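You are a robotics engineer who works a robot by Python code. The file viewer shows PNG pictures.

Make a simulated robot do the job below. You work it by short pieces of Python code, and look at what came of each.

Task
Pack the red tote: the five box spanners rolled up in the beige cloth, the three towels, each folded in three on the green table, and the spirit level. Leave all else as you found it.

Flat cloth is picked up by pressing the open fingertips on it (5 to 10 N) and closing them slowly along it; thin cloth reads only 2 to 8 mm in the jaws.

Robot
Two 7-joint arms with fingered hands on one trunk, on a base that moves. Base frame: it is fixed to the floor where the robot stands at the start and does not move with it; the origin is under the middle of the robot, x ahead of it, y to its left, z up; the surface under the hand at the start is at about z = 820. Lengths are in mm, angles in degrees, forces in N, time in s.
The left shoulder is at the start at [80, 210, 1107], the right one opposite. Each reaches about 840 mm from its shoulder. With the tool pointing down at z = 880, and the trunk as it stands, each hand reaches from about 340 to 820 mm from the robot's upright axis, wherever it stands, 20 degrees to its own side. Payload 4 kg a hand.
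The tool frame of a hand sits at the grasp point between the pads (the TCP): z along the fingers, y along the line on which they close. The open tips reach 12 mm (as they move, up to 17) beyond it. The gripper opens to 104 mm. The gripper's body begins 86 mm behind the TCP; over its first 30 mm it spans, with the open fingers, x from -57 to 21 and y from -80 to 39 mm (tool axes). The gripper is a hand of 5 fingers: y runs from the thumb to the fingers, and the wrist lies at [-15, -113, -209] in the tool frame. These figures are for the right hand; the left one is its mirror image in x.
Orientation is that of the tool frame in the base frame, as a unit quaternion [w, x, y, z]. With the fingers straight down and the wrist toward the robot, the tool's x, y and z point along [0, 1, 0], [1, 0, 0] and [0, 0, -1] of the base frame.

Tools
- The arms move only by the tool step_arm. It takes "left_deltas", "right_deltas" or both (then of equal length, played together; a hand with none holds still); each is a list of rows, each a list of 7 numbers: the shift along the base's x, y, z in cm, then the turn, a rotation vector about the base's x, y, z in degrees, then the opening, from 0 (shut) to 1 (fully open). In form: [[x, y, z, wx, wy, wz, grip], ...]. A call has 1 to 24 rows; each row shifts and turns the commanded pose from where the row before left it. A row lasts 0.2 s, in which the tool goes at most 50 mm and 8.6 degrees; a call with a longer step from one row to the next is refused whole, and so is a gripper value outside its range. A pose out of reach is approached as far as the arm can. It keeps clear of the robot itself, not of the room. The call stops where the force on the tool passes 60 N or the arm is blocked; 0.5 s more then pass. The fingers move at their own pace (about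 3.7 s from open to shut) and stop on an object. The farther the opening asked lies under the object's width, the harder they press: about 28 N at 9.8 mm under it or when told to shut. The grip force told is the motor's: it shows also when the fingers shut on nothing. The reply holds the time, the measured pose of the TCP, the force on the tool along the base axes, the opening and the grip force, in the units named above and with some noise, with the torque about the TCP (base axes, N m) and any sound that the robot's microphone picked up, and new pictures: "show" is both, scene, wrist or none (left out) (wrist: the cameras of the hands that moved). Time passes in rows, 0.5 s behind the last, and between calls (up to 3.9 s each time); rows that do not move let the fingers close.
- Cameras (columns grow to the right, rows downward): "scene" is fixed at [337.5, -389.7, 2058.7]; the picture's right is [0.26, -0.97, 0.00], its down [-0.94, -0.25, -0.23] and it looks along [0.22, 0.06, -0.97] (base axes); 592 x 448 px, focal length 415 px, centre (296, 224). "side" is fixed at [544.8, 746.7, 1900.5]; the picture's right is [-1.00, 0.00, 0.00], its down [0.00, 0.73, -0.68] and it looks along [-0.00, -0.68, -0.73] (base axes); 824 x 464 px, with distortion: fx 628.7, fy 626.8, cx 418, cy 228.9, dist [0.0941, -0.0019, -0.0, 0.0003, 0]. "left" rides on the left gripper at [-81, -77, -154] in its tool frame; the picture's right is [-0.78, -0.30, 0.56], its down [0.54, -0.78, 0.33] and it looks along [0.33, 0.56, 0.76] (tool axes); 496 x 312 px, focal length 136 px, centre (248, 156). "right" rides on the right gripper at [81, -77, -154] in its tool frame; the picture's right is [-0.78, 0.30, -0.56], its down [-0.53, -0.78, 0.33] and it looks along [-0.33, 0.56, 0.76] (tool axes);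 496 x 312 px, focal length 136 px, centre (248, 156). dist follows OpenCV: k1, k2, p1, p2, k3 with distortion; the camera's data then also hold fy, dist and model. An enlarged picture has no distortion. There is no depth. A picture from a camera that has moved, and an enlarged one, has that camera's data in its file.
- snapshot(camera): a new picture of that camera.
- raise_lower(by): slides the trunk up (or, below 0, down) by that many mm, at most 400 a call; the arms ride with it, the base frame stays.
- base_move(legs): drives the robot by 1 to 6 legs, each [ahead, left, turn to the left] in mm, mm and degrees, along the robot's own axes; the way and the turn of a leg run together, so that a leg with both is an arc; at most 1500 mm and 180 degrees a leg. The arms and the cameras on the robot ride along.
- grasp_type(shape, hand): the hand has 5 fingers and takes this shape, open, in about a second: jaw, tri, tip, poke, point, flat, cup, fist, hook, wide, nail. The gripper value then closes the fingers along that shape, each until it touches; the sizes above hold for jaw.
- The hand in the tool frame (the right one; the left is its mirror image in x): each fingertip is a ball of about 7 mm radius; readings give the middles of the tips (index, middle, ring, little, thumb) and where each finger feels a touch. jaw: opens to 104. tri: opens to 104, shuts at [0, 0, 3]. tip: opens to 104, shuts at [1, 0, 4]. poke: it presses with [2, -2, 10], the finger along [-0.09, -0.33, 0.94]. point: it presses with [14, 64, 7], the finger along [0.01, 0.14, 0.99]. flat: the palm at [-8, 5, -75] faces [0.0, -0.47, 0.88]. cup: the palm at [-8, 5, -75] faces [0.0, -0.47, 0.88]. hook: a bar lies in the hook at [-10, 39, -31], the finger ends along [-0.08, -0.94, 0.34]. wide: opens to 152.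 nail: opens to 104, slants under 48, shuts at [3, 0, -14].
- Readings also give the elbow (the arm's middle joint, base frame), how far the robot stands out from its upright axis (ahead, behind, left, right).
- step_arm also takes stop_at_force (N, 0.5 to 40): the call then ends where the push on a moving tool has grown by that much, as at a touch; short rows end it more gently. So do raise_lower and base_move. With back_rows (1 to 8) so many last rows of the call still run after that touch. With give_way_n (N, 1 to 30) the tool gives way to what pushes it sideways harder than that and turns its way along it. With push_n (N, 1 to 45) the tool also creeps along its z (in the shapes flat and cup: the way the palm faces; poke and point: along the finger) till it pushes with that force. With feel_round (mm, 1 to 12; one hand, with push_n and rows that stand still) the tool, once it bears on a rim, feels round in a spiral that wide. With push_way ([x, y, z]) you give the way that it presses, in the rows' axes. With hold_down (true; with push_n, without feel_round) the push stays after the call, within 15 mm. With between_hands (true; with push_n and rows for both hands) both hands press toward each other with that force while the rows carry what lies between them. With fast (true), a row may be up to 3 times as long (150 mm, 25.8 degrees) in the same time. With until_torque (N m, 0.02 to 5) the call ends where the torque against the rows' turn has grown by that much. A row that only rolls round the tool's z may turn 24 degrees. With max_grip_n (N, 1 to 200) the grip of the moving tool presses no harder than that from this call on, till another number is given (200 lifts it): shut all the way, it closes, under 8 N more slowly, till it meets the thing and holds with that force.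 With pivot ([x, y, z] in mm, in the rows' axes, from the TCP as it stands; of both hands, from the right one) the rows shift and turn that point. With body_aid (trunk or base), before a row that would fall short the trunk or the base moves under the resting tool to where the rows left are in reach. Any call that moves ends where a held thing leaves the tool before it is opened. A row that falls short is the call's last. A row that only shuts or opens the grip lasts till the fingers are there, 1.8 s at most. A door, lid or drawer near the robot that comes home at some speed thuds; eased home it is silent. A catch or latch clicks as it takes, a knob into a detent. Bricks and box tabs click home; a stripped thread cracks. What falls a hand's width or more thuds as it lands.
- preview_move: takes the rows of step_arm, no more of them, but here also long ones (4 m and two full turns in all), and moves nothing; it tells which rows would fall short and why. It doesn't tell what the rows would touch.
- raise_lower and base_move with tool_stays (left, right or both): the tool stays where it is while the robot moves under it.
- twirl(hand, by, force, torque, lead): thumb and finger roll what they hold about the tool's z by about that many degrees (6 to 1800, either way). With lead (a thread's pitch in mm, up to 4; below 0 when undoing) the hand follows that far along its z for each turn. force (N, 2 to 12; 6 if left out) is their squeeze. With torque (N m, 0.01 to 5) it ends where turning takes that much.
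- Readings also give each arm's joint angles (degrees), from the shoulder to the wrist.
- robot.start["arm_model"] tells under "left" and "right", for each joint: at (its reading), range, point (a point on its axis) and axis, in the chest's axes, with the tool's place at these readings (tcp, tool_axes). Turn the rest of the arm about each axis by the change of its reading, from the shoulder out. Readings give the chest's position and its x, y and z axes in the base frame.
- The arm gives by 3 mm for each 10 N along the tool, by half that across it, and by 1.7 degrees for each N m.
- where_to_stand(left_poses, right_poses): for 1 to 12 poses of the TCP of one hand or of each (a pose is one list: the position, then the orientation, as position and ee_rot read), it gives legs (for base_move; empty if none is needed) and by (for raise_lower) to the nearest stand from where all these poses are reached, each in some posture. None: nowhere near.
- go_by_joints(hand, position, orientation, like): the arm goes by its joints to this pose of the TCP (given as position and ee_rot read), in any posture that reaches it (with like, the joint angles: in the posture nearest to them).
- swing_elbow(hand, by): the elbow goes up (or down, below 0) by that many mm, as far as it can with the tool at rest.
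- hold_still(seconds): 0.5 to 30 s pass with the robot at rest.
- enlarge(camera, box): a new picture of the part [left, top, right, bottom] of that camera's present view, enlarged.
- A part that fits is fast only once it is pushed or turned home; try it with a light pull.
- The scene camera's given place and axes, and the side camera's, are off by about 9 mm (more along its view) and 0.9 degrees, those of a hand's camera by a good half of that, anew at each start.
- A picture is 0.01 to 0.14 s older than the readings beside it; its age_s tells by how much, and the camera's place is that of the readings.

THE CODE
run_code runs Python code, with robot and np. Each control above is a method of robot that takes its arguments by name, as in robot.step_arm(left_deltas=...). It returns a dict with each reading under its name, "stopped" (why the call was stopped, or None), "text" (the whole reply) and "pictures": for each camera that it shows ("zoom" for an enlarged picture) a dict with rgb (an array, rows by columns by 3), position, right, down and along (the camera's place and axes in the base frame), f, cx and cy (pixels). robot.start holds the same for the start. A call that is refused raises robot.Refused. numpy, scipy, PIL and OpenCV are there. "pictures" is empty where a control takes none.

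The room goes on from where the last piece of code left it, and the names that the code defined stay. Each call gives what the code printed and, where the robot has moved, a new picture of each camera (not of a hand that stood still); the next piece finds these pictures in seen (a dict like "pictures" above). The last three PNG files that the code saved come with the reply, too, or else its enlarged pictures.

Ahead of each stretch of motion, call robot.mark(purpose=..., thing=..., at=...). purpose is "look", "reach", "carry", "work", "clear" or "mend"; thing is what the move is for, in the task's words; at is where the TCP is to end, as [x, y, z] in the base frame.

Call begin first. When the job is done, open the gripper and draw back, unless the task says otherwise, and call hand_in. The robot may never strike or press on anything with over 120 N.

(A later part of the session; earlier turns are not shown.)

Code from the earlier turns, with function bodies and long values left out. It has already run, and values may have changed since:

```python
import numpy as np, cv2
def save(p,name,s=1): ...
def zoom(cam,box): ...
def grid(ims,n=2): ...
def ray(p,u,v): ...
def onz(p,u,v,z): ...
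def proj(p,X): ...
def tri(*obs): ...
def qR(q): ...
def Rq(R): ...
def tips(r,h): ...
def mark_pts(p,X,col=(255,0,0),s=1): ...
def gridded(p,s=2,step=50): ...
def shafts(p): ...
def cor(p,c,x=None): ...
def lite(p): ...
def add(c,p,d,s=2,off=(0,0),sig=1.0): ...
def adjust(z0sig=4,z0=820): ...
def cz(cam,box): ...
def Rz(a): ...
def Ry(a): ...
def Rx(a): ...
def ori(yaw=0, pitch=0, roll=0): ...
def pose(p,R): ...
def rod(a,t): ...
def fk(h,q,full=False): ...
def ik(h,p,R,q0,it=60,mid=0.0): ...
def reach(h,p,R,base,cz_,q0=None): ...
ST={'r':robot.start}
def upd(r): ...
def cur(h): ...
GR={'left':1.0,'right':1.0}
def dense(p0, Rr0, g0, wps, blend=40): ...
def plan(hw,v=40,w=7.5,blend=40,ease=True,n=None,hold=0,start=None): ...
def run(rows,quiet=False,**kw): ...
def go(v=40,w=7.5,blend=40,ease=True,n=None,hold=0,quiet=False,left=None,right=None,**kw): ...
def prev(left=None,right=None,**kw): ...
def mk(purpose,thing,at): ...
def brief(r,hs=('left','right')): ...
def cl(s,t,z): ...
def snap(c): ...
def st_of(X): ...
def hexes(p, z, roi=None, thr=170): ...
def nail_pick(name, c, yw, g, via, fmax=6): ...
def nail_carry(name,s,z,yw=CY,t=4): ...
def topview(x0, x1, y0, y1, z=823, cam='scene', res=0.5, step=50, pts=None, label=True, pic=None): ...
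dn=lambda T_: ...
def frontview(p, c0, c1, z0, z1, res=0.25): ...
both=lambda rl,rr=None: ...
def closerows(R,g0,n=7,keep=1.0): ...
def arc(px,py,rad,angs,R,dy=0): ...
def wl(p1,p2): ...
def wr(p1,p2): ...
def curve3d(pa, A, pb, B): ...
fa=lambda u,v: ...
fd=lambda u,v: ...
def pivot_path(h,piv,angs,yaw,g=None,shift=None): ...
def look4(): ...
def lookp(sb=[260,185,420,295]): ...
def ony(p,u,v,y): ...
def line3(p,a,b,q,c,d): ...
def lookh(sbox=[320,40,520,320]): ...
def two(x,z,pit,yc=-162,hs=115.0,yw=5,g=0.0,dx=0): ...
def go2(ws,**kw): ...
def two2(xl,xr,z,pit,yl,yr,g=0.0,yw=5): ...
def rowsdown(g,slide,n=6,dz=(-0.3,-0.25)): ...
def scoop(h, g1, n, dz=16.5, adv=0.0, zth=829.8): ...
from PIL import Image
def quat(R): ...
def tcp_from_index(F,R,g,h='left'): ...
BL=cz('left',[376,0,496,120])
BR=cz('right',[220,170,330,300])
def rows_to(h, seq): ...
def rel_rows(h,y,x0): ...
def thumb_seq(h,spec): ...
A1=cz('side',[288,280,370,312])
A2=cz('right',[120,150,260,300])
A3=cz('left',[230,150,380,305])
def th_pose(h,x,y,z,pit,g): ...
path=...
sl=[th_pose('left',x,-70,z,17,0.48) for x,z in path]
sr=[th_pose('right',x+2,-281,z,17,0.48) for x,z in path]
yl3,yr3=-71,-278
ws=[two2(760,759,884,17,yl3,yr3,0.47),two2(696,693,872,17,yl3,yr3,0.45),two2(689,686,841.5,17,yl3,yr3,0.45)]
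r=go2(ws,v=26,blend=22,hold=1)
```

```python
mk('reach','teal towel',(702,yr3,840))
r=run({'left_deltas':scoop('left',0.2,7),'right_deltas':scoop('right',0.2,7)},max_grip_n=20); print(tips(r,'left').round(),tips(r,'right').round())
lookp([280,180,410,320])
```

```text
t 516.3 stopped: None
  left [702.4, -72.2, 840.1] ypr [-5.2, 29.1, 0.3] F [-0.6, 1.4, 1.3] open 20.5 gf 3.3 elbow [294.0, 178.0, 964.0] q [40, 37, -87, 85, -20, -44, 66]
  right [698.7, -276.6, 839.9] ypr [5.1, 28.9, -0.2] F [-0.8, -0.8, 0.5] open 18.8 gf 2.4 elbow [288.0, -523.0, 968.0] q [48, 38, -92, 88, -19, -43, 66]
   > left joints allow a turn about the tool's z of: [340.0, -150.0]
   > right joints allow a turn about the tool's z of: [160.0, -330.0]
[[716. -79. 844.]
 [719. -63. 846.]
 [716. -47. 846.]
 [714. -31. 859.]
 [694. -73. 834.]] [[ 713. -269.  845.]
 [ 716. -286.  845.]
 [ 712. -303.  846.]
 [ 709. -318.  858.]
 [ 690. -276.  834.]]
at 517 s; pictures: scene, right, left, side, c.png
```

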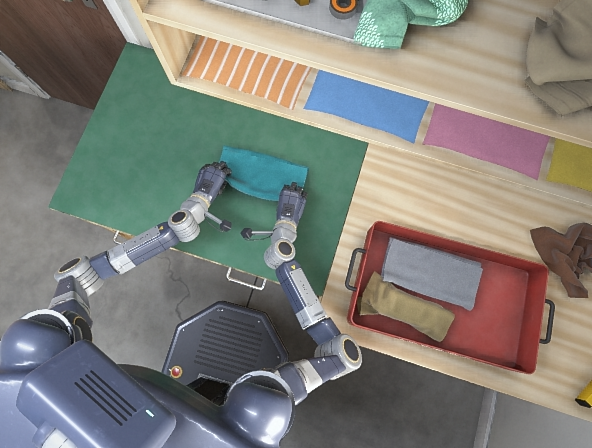

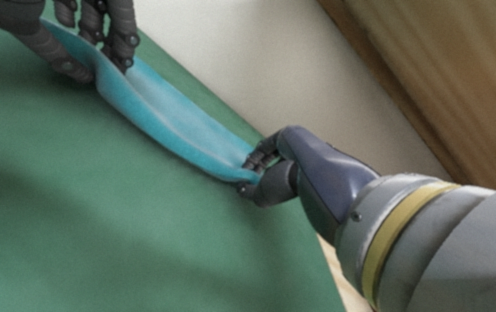

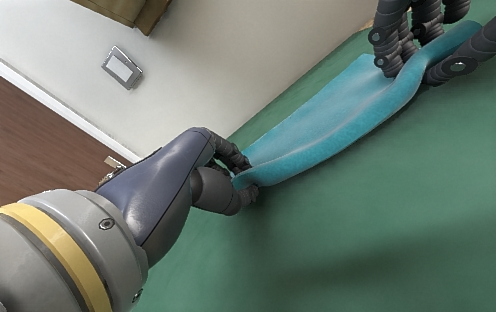

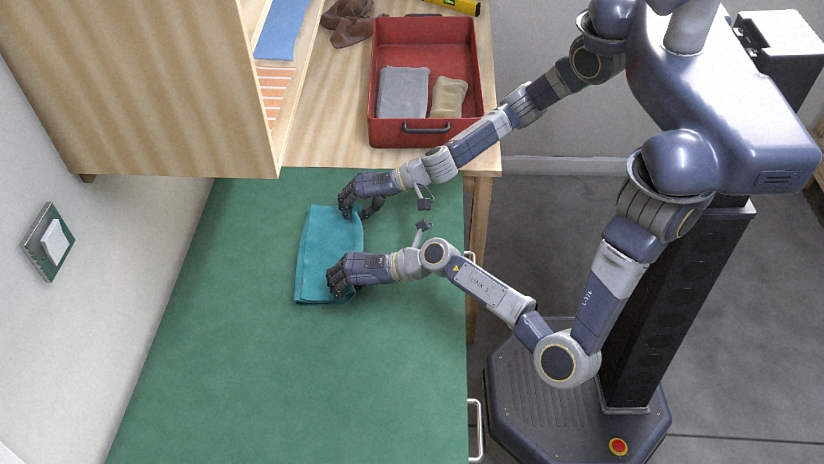

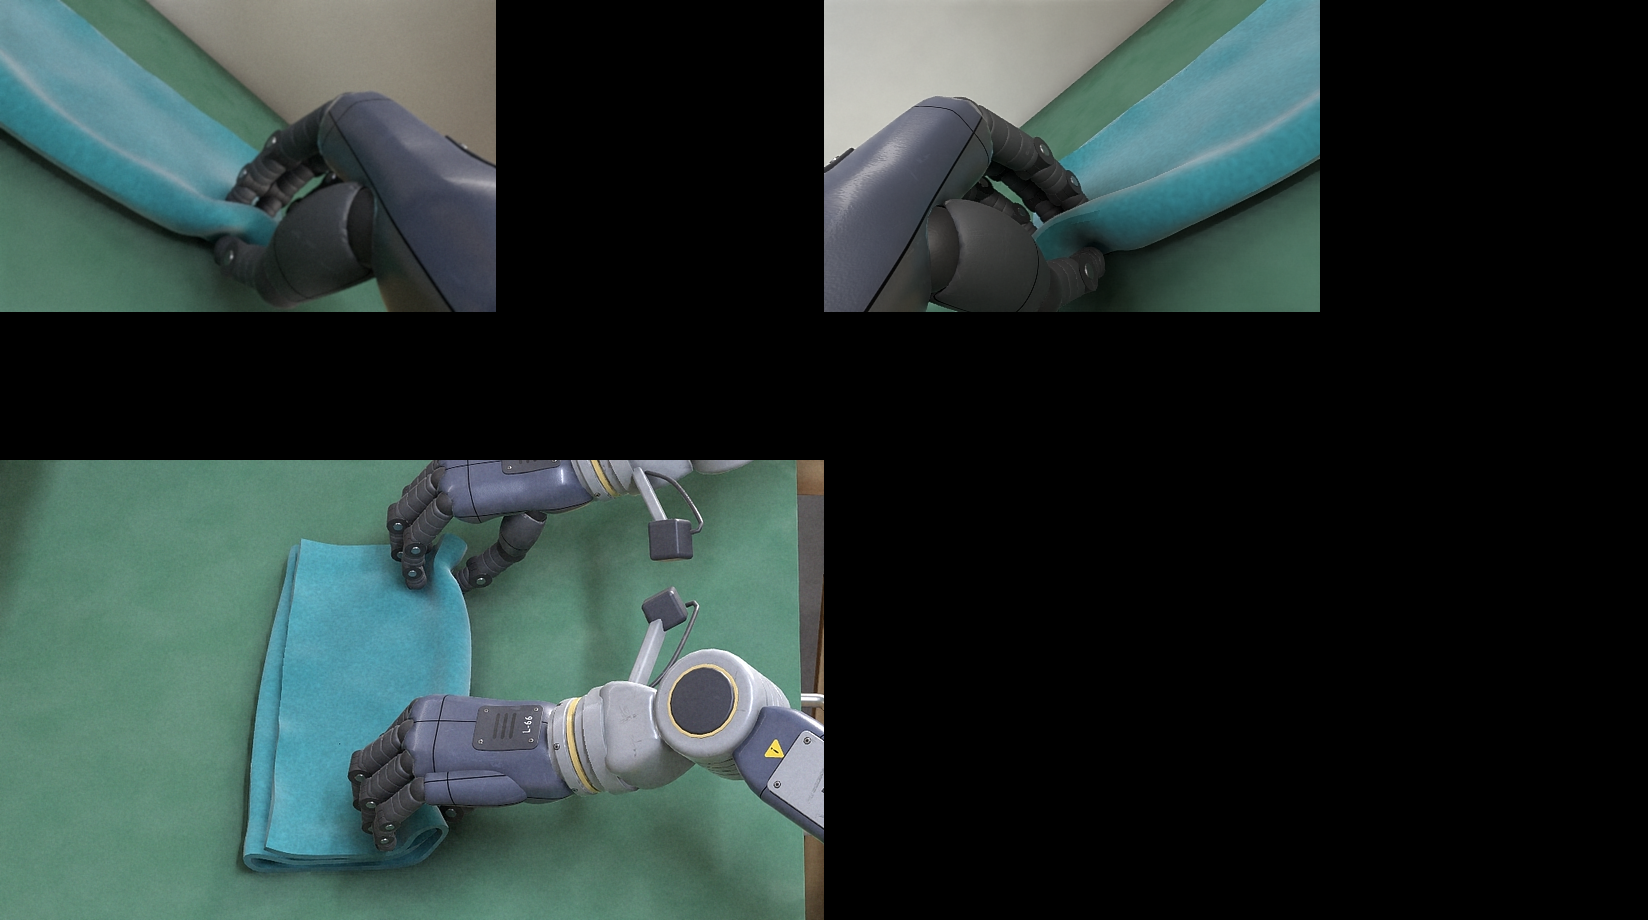

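```python
rw=[[0.05,0,0,0,0,0,g] for g in (0.14,0.08,0.0)]+[[0,0,0,0,0,0,0]]
r=run({'left_deltas':rw,'right_deltas':rw},max_grip_n=20)
if min(r['left_opening'],r['right_opening'])>8:
    ws=[two2(718,716,895,26,-72,-277),two2(712,712,990,22,-72,-277),two2(640,640,1085,20,-72,-277)]
    mk('carry','teal towel',(640,-277,1085))
    r=go2(ws,v=28,blend=40)
lookp([300,120,450,320])
```

```text
t 518.7 stopped: None
  left [703.5, -72.3, 841.1] ypr [-5.1, 29.3, 0.1] F [-0.5, 0.1, 1.8] open 8.4 gf 20.0 elbow [295.0, 178.0, 964.0] q [40, 37, -87, 85, -20, -44, 66]
  right [700.4, -276.6, 840.3] ypr [5.1, 28.9, -0.2] F [0.5, -0.2, 0.2] open 9.4 gf 20.1 elbow [289.0, -523.0, 968.0] q [48, 38, -92, 88, -19, -43, 66]
   > left joints allow a turn about the tool's z of: [340.0, -150.0]
   > right joints allow a turn about the tool's z of: [160.0, -330.0]
t 521.6 stopped: None
  left [640.2, -71.7, 1084.2] ypr [-4.9, 20.0, -0.2] F [-0.9, 0.9, -0.8] open 6.2 gf 20.3 elbow [396.0, 211.0, 1092.0] q [32, 69, -65, 112, 28, -88, 53]
  right [640.6, -276.9, 1084.1] ypr [4.9, 20.2, -0.0] F [-0.8, 0.0, -1.4] open 7.3 gf 20.5 elbow [387.0, -564.0, 1104.0] q [39, 72, -68, 114, 31, -86, 54]
   > left joints allow a turn about the tool's z of: [210.0, -40.0]
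   > right joints allow a turn about the tool's z of: [40.0, -220.0]
at 522 s; pictures: scene, right, left, side, c.png
```

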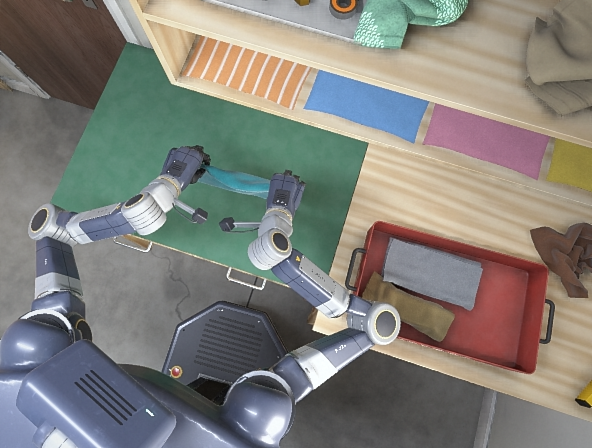

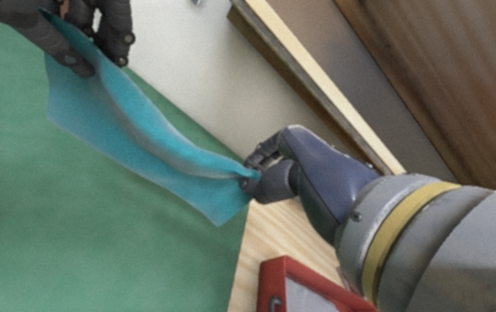

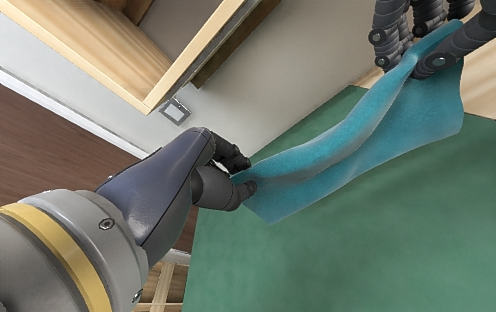

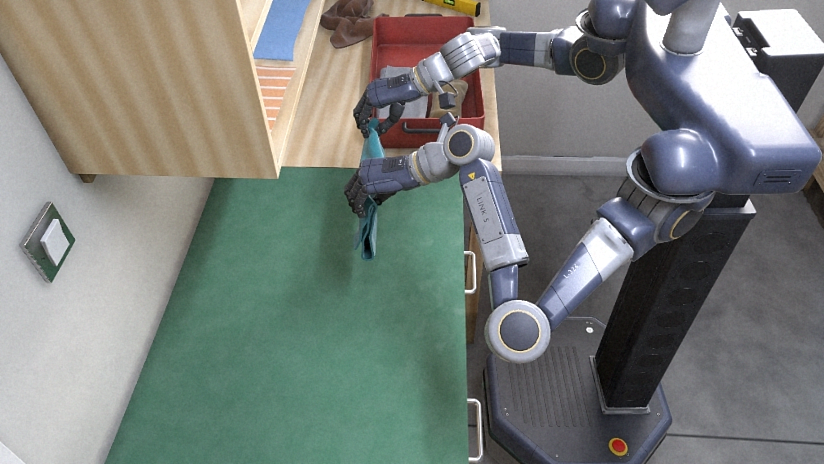

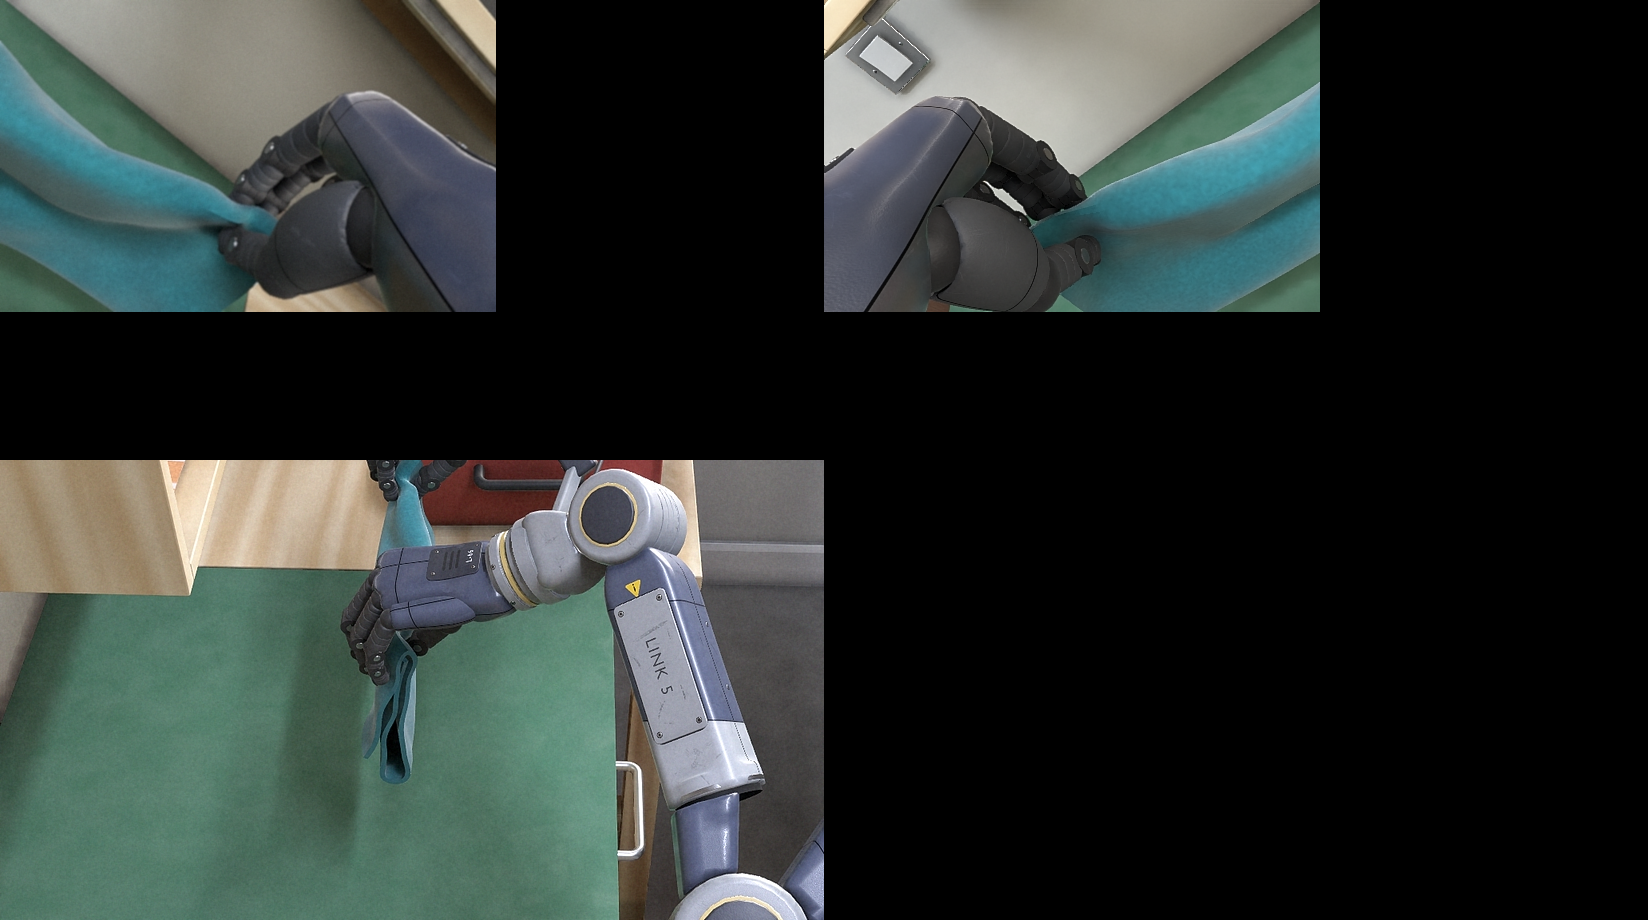

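```python
mk('carry','teal towel',(598,-845,1085))
r=upd(robot.base_move(legs=[[-42,-110,-0.5],[0,-458,0]])); brief(r,['left','right']); print(r['robot x, y, heading'])
lookp([350,0,500,160])
```

```text
t 525.8 stopped: None
  left [598.4, -639.8, 1084.4] ypr [-6.2, 20.0, -0.3] F [0.9, -0.9, 0.5] open 6.2 gf 20.4 elbow [361.0, -353.0, 1092.0] q [32, 70, -65, 112, 28, -88, 53]
  right [593.2, -844.8, 1084.5] ypr [3.6, 20.2, -0.1] F [0.2, 0.2, -0.8] open 7.1 gf 20.1 elbow [334.0, -1127.0, 1104.0] q [39, 72, -68, 114, 31, -86, 54]
[48.9, -719.6, -0.8]
at 526 s; pictures: scene, right, left, side, c.png
```

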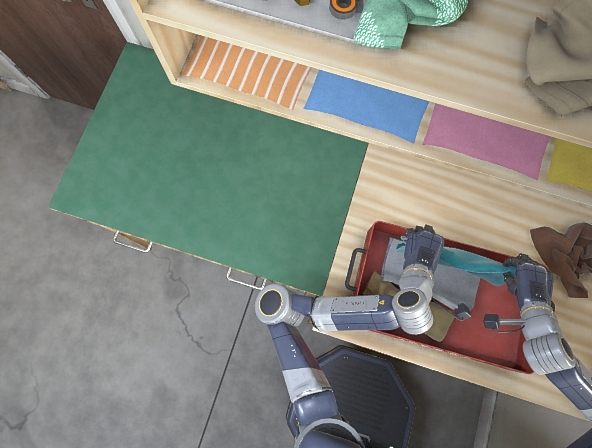

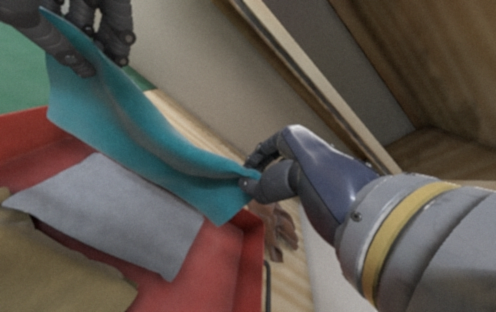

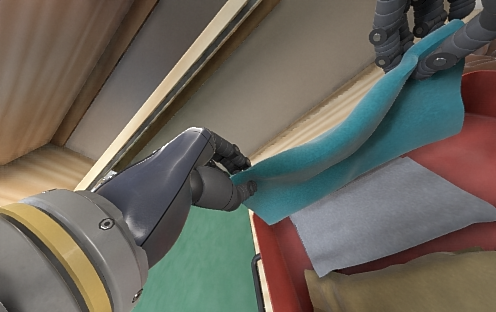

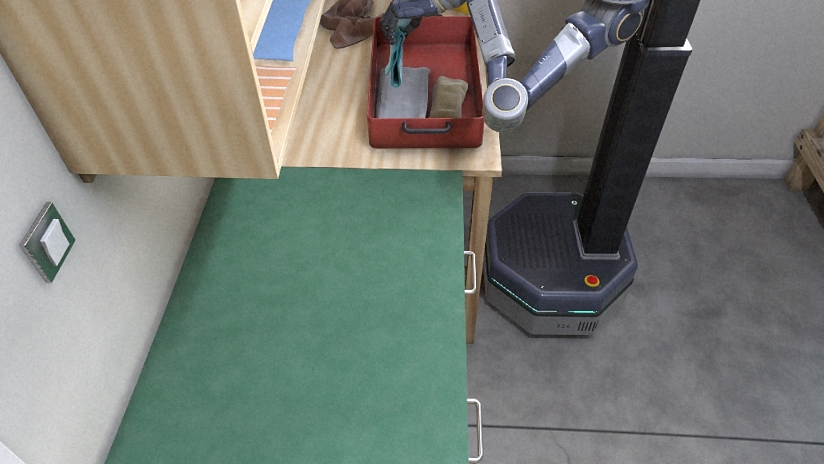

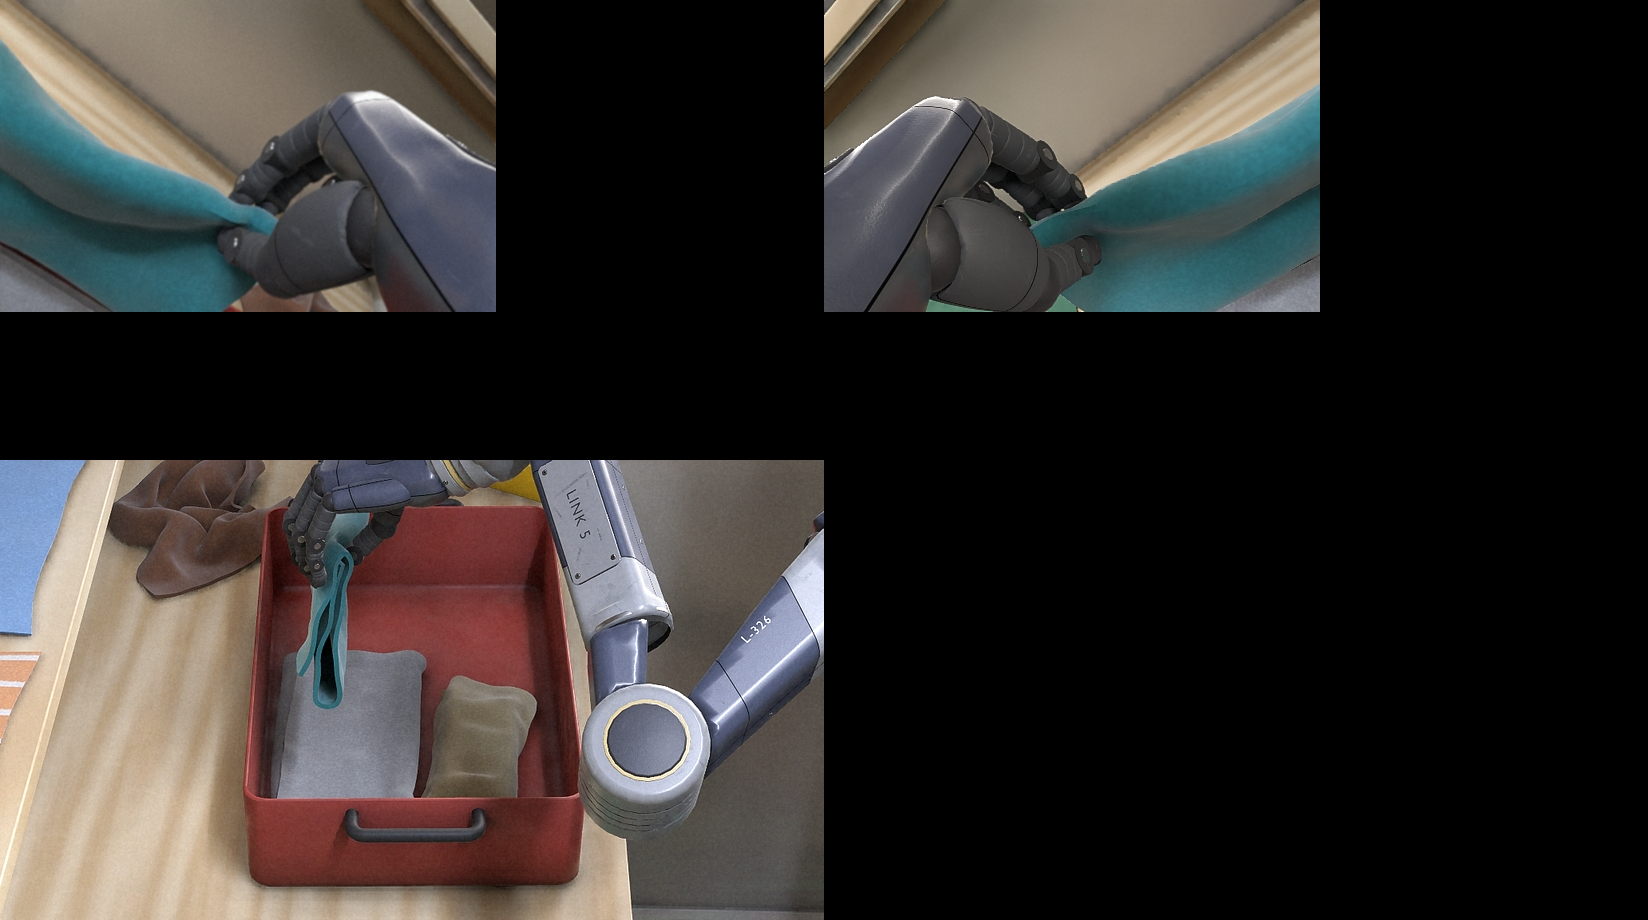

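```python
yl4,yr4=-641,-846
ws=[two2(640,640,1030,20,yl4,yr4),two2(645,645,966,20,yl4,yr4),two2(620,620,932,19,yl4,yr4),two2(552,552,873,17,yl4,yr4)]
mk('carry','teal towel',(552,yr4,873))
go2(ws,pv=True,v=24,blend=25)
r=go2(ws,v=24,blend=25)
Image.fromarray(topview(380,700,-1040,-530,z=850,res=0.6)).save('a.png'); lookp([350,0,500,160])
```

```text
8 rows: every row is in reach
left fingertips at the last pose, as now bent (base frame): [[563.0, -651.0, 873.0], [565.0, -633.0, 873.0], [560.0, -615.0, 875.0], [558.0, -601.0, 887.0], [544.0, -643.0, 869.0]]
right fingertips at the last pose, as now bent (base frame): [[564.0, -841.0, 873.0], [565.0, -857.0, 873.0], [560.0, -875.0, 875.0], [560.0, -890.0, 887.0], [546.0, -847.0, 869.0]]
t 529.1 stopped: None
  left [552.0, -643.2, 873.6] ypr [-5.0, 17.0, 0.2] F [0.8, -0.8, 0.5] open 5.6 gf 20.1 elbow [248.0, -352.0, 979.0] q [50, 40, -99, 109, -5, -69, 61]
  right [551.7, -847.9, 873.1] ypr [4.8, 17.0, 0.3] F [0.9, 0.2, -1.2] open 7.1 gf 20.1 elbow [213.0, -1121.0, 986.0] q [60, 42, -102, 111, -1, -62, 56]
   > left joints allow a turn about the tool's z of: [70.0, -70.0]
   > right joints allow a turn about the tool's z of: [80.0, -60.0]
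at 529 s; pictures: scene, right, left, side, a.png, c.png
```

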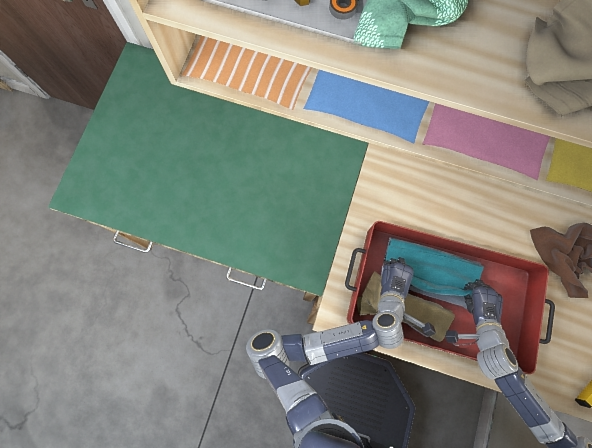

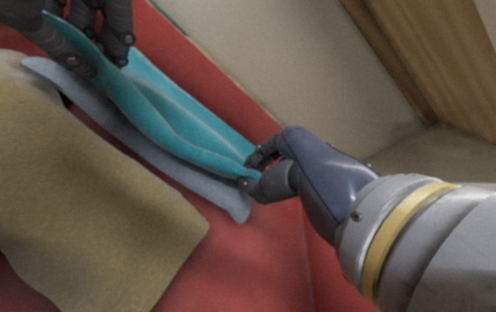

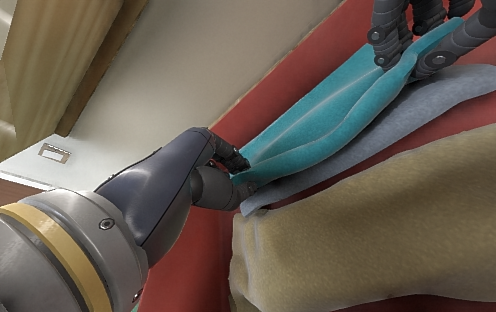

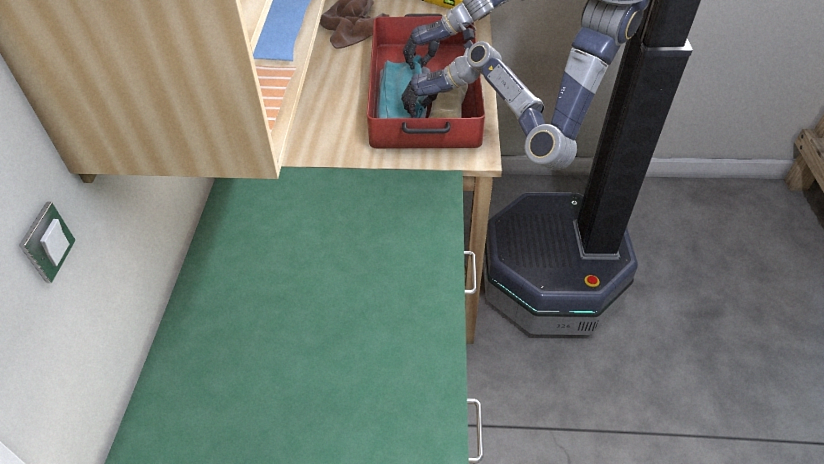

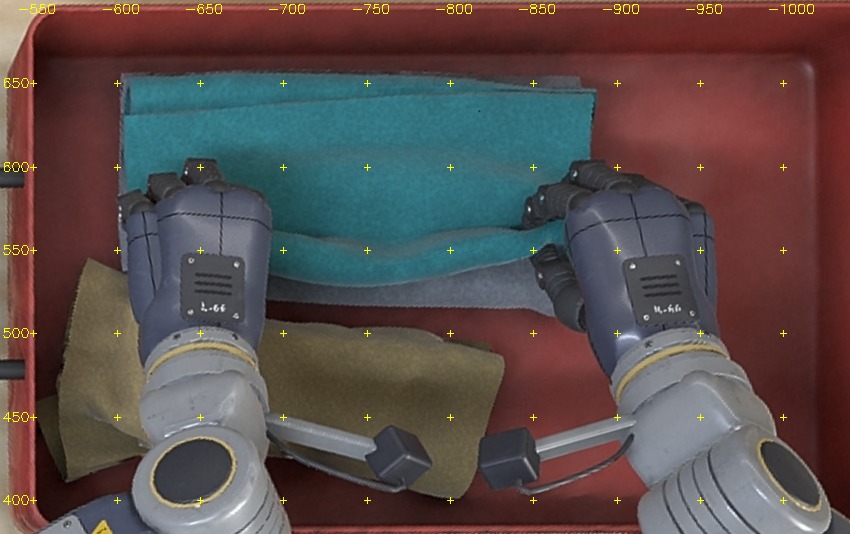

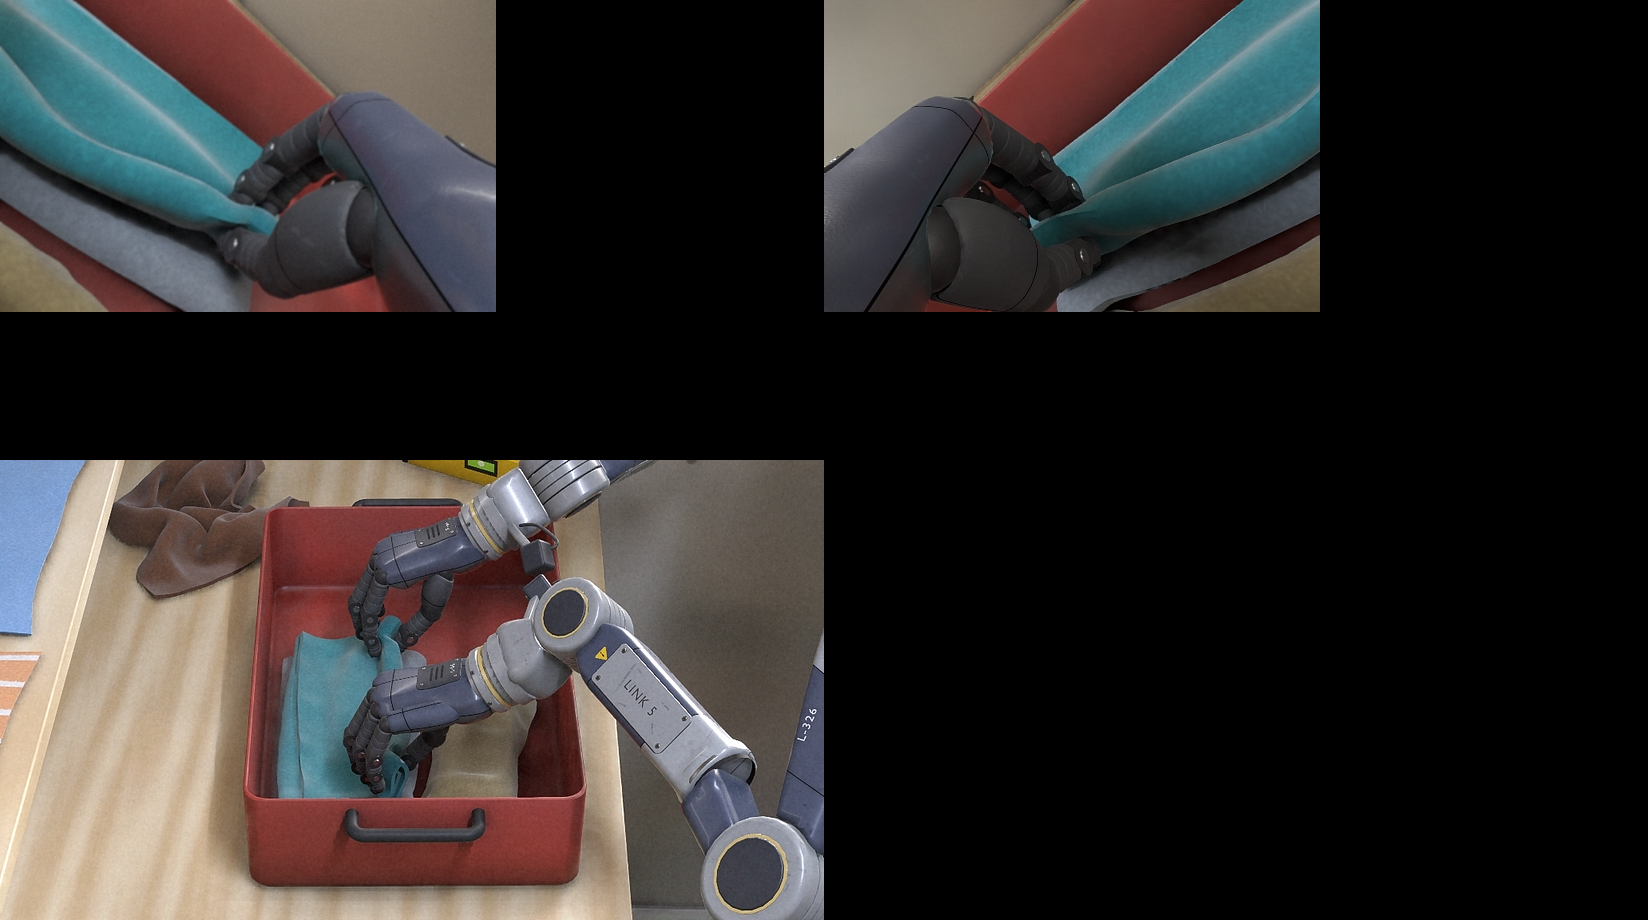

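```python
B1=cz('scene',[512,215,592,305]); B2=cz('side',[315,0,390,52])
Image.fromarray(gridded(B1,2)).save('a.png'); Image.fromarray(gridded(B2,2)).save('b.png')
Image.fromarray(grid([gridded(BL,2),gridded(BR,2)],1)).save('c.png')
```

```text
at 529 s; pictures: a.png, b.png, c.png
```

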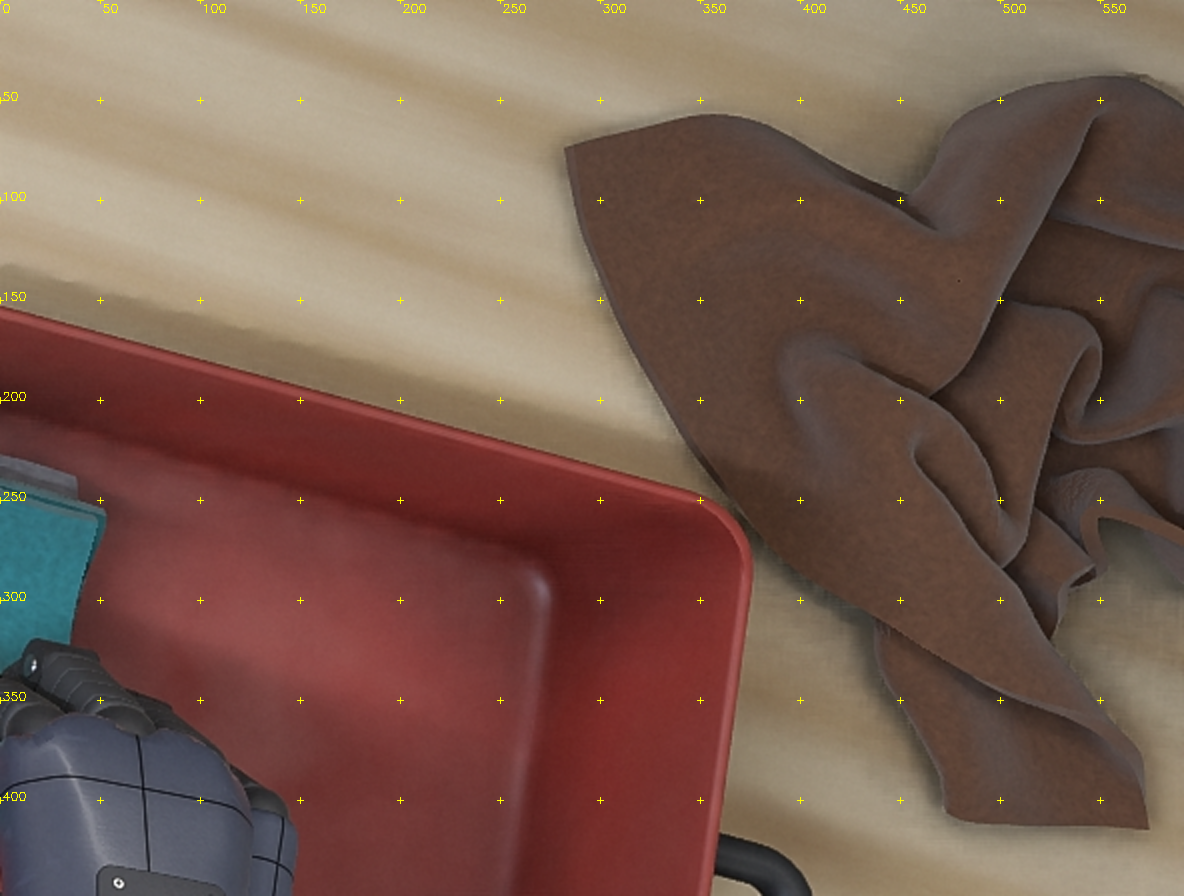

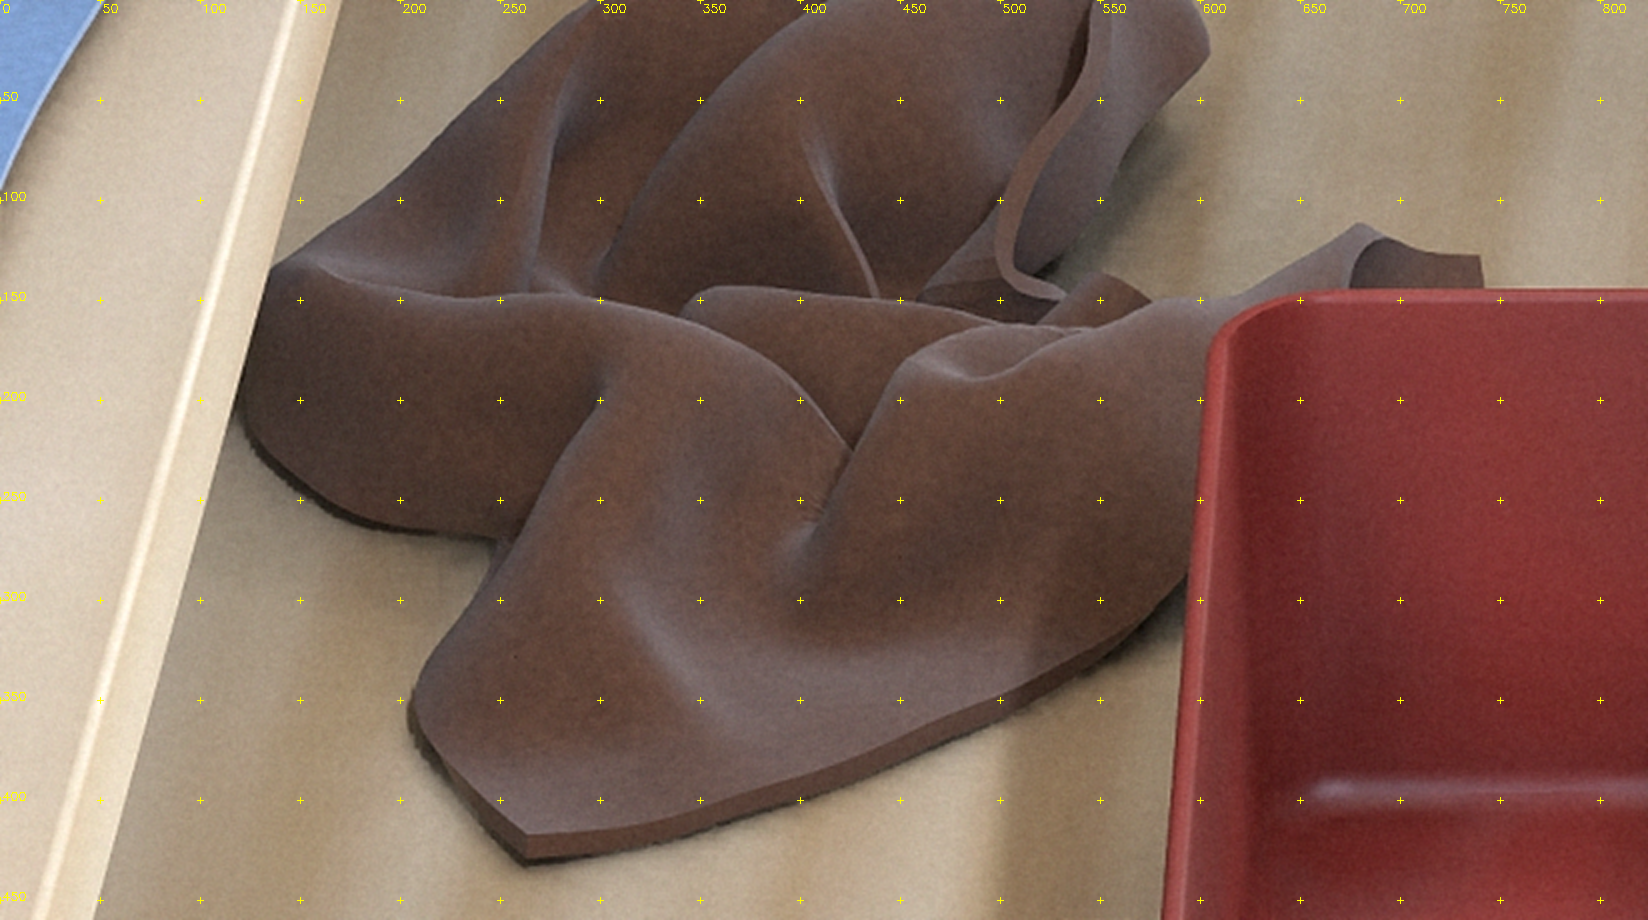

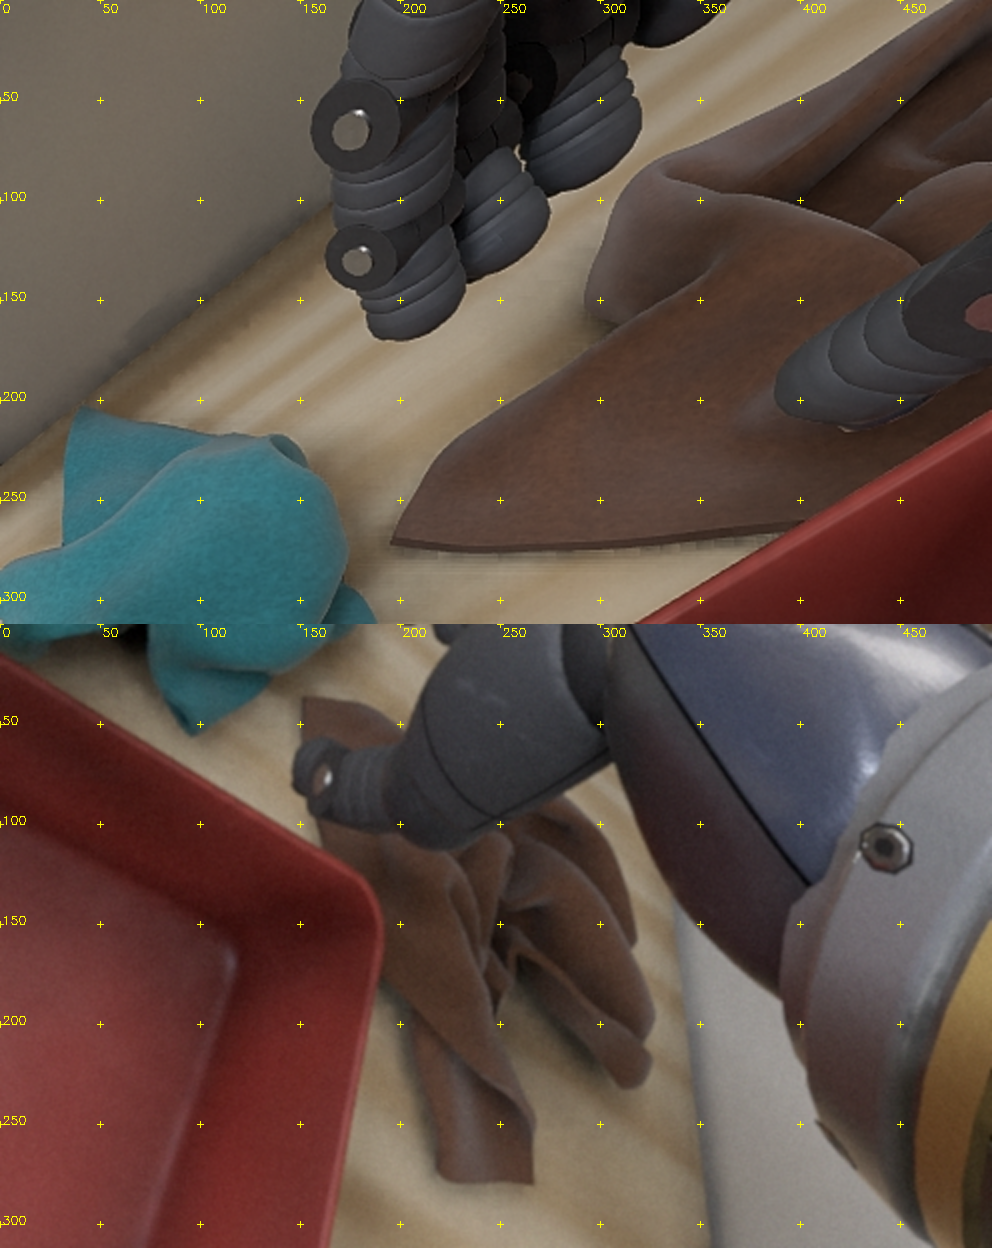

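```python
print('wall',onz(BR,345,200,821),onz(BR,340,150,821),onz(BR,354,300,821))
K1,e=tri((B1,283,74),(B2,264,417),(BL,195,270)); print('K1',K1,e)
print('K2',tri((B1,574,414),(B2,740,128),(BR,267,280)),'arch',tri((B1,570,378),(B2,680,112),(BR,268,250)))
print('Q',onz(B1,320,64,826),onz(B1,355,57,826),onz(B2,206,355,826),'P',onz(B1,293,122,826),onz(B1,315,170,826),onz(B1,345,220,826))
qr=ST['r']['right_joint angles']
for base in [(150,-760),(190,-765),(190,-800)]:
  for yaw in (45,58,70):
    R=ori(yaw,-3,0); P=np.array([800,-1040,834.])
    print(base,yaw,reach('right',P,R,base,1204,qr),(P+R@[81,-77,-154]).round())
```

```text
wall [  765.44003826 -1376.38462709   821.        ] [  834.21825577 -1382.5749627    821.        ] [  663.88403253 -1365.28581406   821.        ]
K1 [  802.4 -1014.5   827.6] [0.6, 0.7, 0.3]
K2 (array([  642.6, -1209.1,   830.7]), [0.6, 0.6, 1.1]) arch (array([  661.7, -1197.3,   842.4]), [1.6, 2.2, 1.2])
Q [  815.08672091 -1036.0119071    826.        ] [  825.45385985 -1056.24790996   826.        ] [  827.61205595 -1058.31427254   826.        ] P [  774.17875972 -1025.19955229   826.        ] [  748.15965691 -1042.44547672   826.        ] [  722.5302015  -1064.35856187   826.        ]
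(150, -760) 45 {'q': array([ 34.,  63., -60.,  39.,  77., -63., -53.]), 'e': np.float64(0.0), 'er': np.float64(0.0), 'marg': 37, 'j': 4, 'elbow': array([  438., -1133.,  1058.])} [  694. -1031.   992.]
(150, -760) 58 {'q': array([ 29.,  66., -55.,  27.,  82., -70., -72.]), 'e': np.float64(0.0), 'er': np.float64(0.0), 'marg': 25, 'j': 4, 'elbow': array([  459., -1116.,  1072.])} [  695. -1055.   992.]
(150, -760) 70 {'q': array([ 21.,  72., -49.,  10.,  82., -77., -91.]), 'e': np.float64(0.0), 'er': np.float64(0.0), 'marg': 8, 'j': 4, 'elbow': array([  488., -1086.,  1097.])} [  700. -1077.   992.]
(190, -765) 45 {'q': array([ 44.,  59., -67.,  55.,  76., -64., -46.]), 'e': np.float64(0.0), 'er': np.float64(0.0), 'marg': 51, 'j': 6, 'elbow': array([  441., -1164.,  1042.])} [  694. -1031.   992.]
(190, -765) 58 {'q': array([ 40.,  61., -64.,  46.,  82., -70., -63.]), 'e': np.float64(0.0), 'er': np.float64(0.0), 'marg': 44, 'j': 4, 'elbow': array([  459., -1155.,  1052.])} [  695. -1055.   992.]
(190, -765) 70 {'q': array([ 35.,  64., -62.,  37.,  86., -76., -79.]), 'e': np.float64(0.0), 'er': np.float64(0.0), 'marg': 35, 'j': 4, 'elbow': array([  479., -1142.,  1064.])} [  700. -1077.   992.]
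(190, -800) 45 {'q': array([ 42.,  58., -68.,  58.,  73., -62., -40.]), 'e': np.float64(0.0), 'er': np.float64(0.0), 'marg': 53, 'j': 6, 'elbow': array([  446., -1192.,  1039.])} [  694. -1031.   992.]
(190, -800) 58 {'q': array([ 38.,  60., -65.,  50.,  80., -68., -58.]), 'e': np.float64(0.0), 'er': np.float64(0.0), 'marg': 47, 'j': 6, 'elbow': array([  462., -1183.,  1048.])} [  695. -1055.   992.]
(190, -800) 70 {'q': array([ 34.,  63., -63.,  41.,  85., -74., -73.]), 'e': np.float64(0.0), 'er': np.float64(0.0), 'marg': 39, 'j': 4, 'elbow': array([  480., -1171.,  1059.])} [  700. -1077.   992.]
at 529 s; pictures: none, as the robot has not moved
```

```python
def rel2(h,x0,y,z0,spec):
    sg=-5 if h=='left' else 5
    return [(np.array([x0-dx,y,z0+dz]),ori(sg,p,0),g) for dx,dz,p,g in spec]
spec=((2,0,17,.10),(4,1,17,.16),(6,3,17,.22),(8,7,17,.28),(10,13,16,.34),(11,24,15,.40))
sl=rel2('left',552,-642,873,spec); sr=rel2('right',552,-847,873,spec)
ra={'left_deltas':rows_to('left',sl),'right_deltas':rows_to('right',sr)}
GR['left']=GR['right']=0.40
L=[(np.array([543,-640,945.]),ori(-5,14,0),0.42),(np.array([548,-635,980.]),ori(-8,14,-5),0.45),(np.array([545,-625,1000.]),ori(-10,14,-12),0.45)]
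Rw=[(np.array([545,-850,945.]),ori(7,13,0),0.42),(np.array([580,-895,985.]),ori(20,8,0),0.42),(np.array([620,-950,990.]),ori(36,3,0),0.42)]
rb=plan({'left':L,'right':Rw},v=32,blend=30,start={'left':sl[-1][:2],'right':sr[-1][:2]})
rows={k:ra[k]+rb[k] for k in ra}
print(robot.preview_move(**rows)['text'])
mk('clear','teal towel',(620,-950,990))
r=run(rows)
Image.fromarray(topview(380,700,-1040,-530,z=855,res=0.6)).save('a.png'); lookp([350,0,500,160])
```

```text
every row is in reach
left fingertips at the last pose, as now bent (base frame): [[555.0, -632.0, 999.0], [559.0, -617.0, 996.0], [556.0, -599.0, 995.0], [558.0, -583.0, 1004.0], [537.0, -625.0, 996.0]]
right fingertips at the last pose, as now bent (base frame): [[627.0, -938.0, 986.0], [637.0, -951.0, 987.0], [642.0, -969.0, 990.0], [652.0, -980.0, 1002.0], [614.0, -953.0, 987.0]]
t 533.2 stopped: None
  left [544.7, -625.7, 999.5] ypr [-10.2, 14.0, -12.1] F [0.4, -0.5, 0.3] open 45.7 gf 0.0 elbow [261.0, -321.0, 1013.0] q [52, 51, -75, 120, 33, -73, 44]
  right [620.4, -949.9, 989.5] ypr [36.1, 3.0, -0.0] F [1.3, 0.2, -1.6] open 43.0 gf 0.0 elbow [276.0, -1175.0, 1105.0] q [54, 72, -72, 86, 77, -67, -11]
   > left joints allow a turn about the tool's z of: [210.0, -50.0]
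   > right joints allow a turn about the tool's z of: [190.0, -100.0]
at 533 s; pictures: scene, right, left, side, a.png, c.png
```

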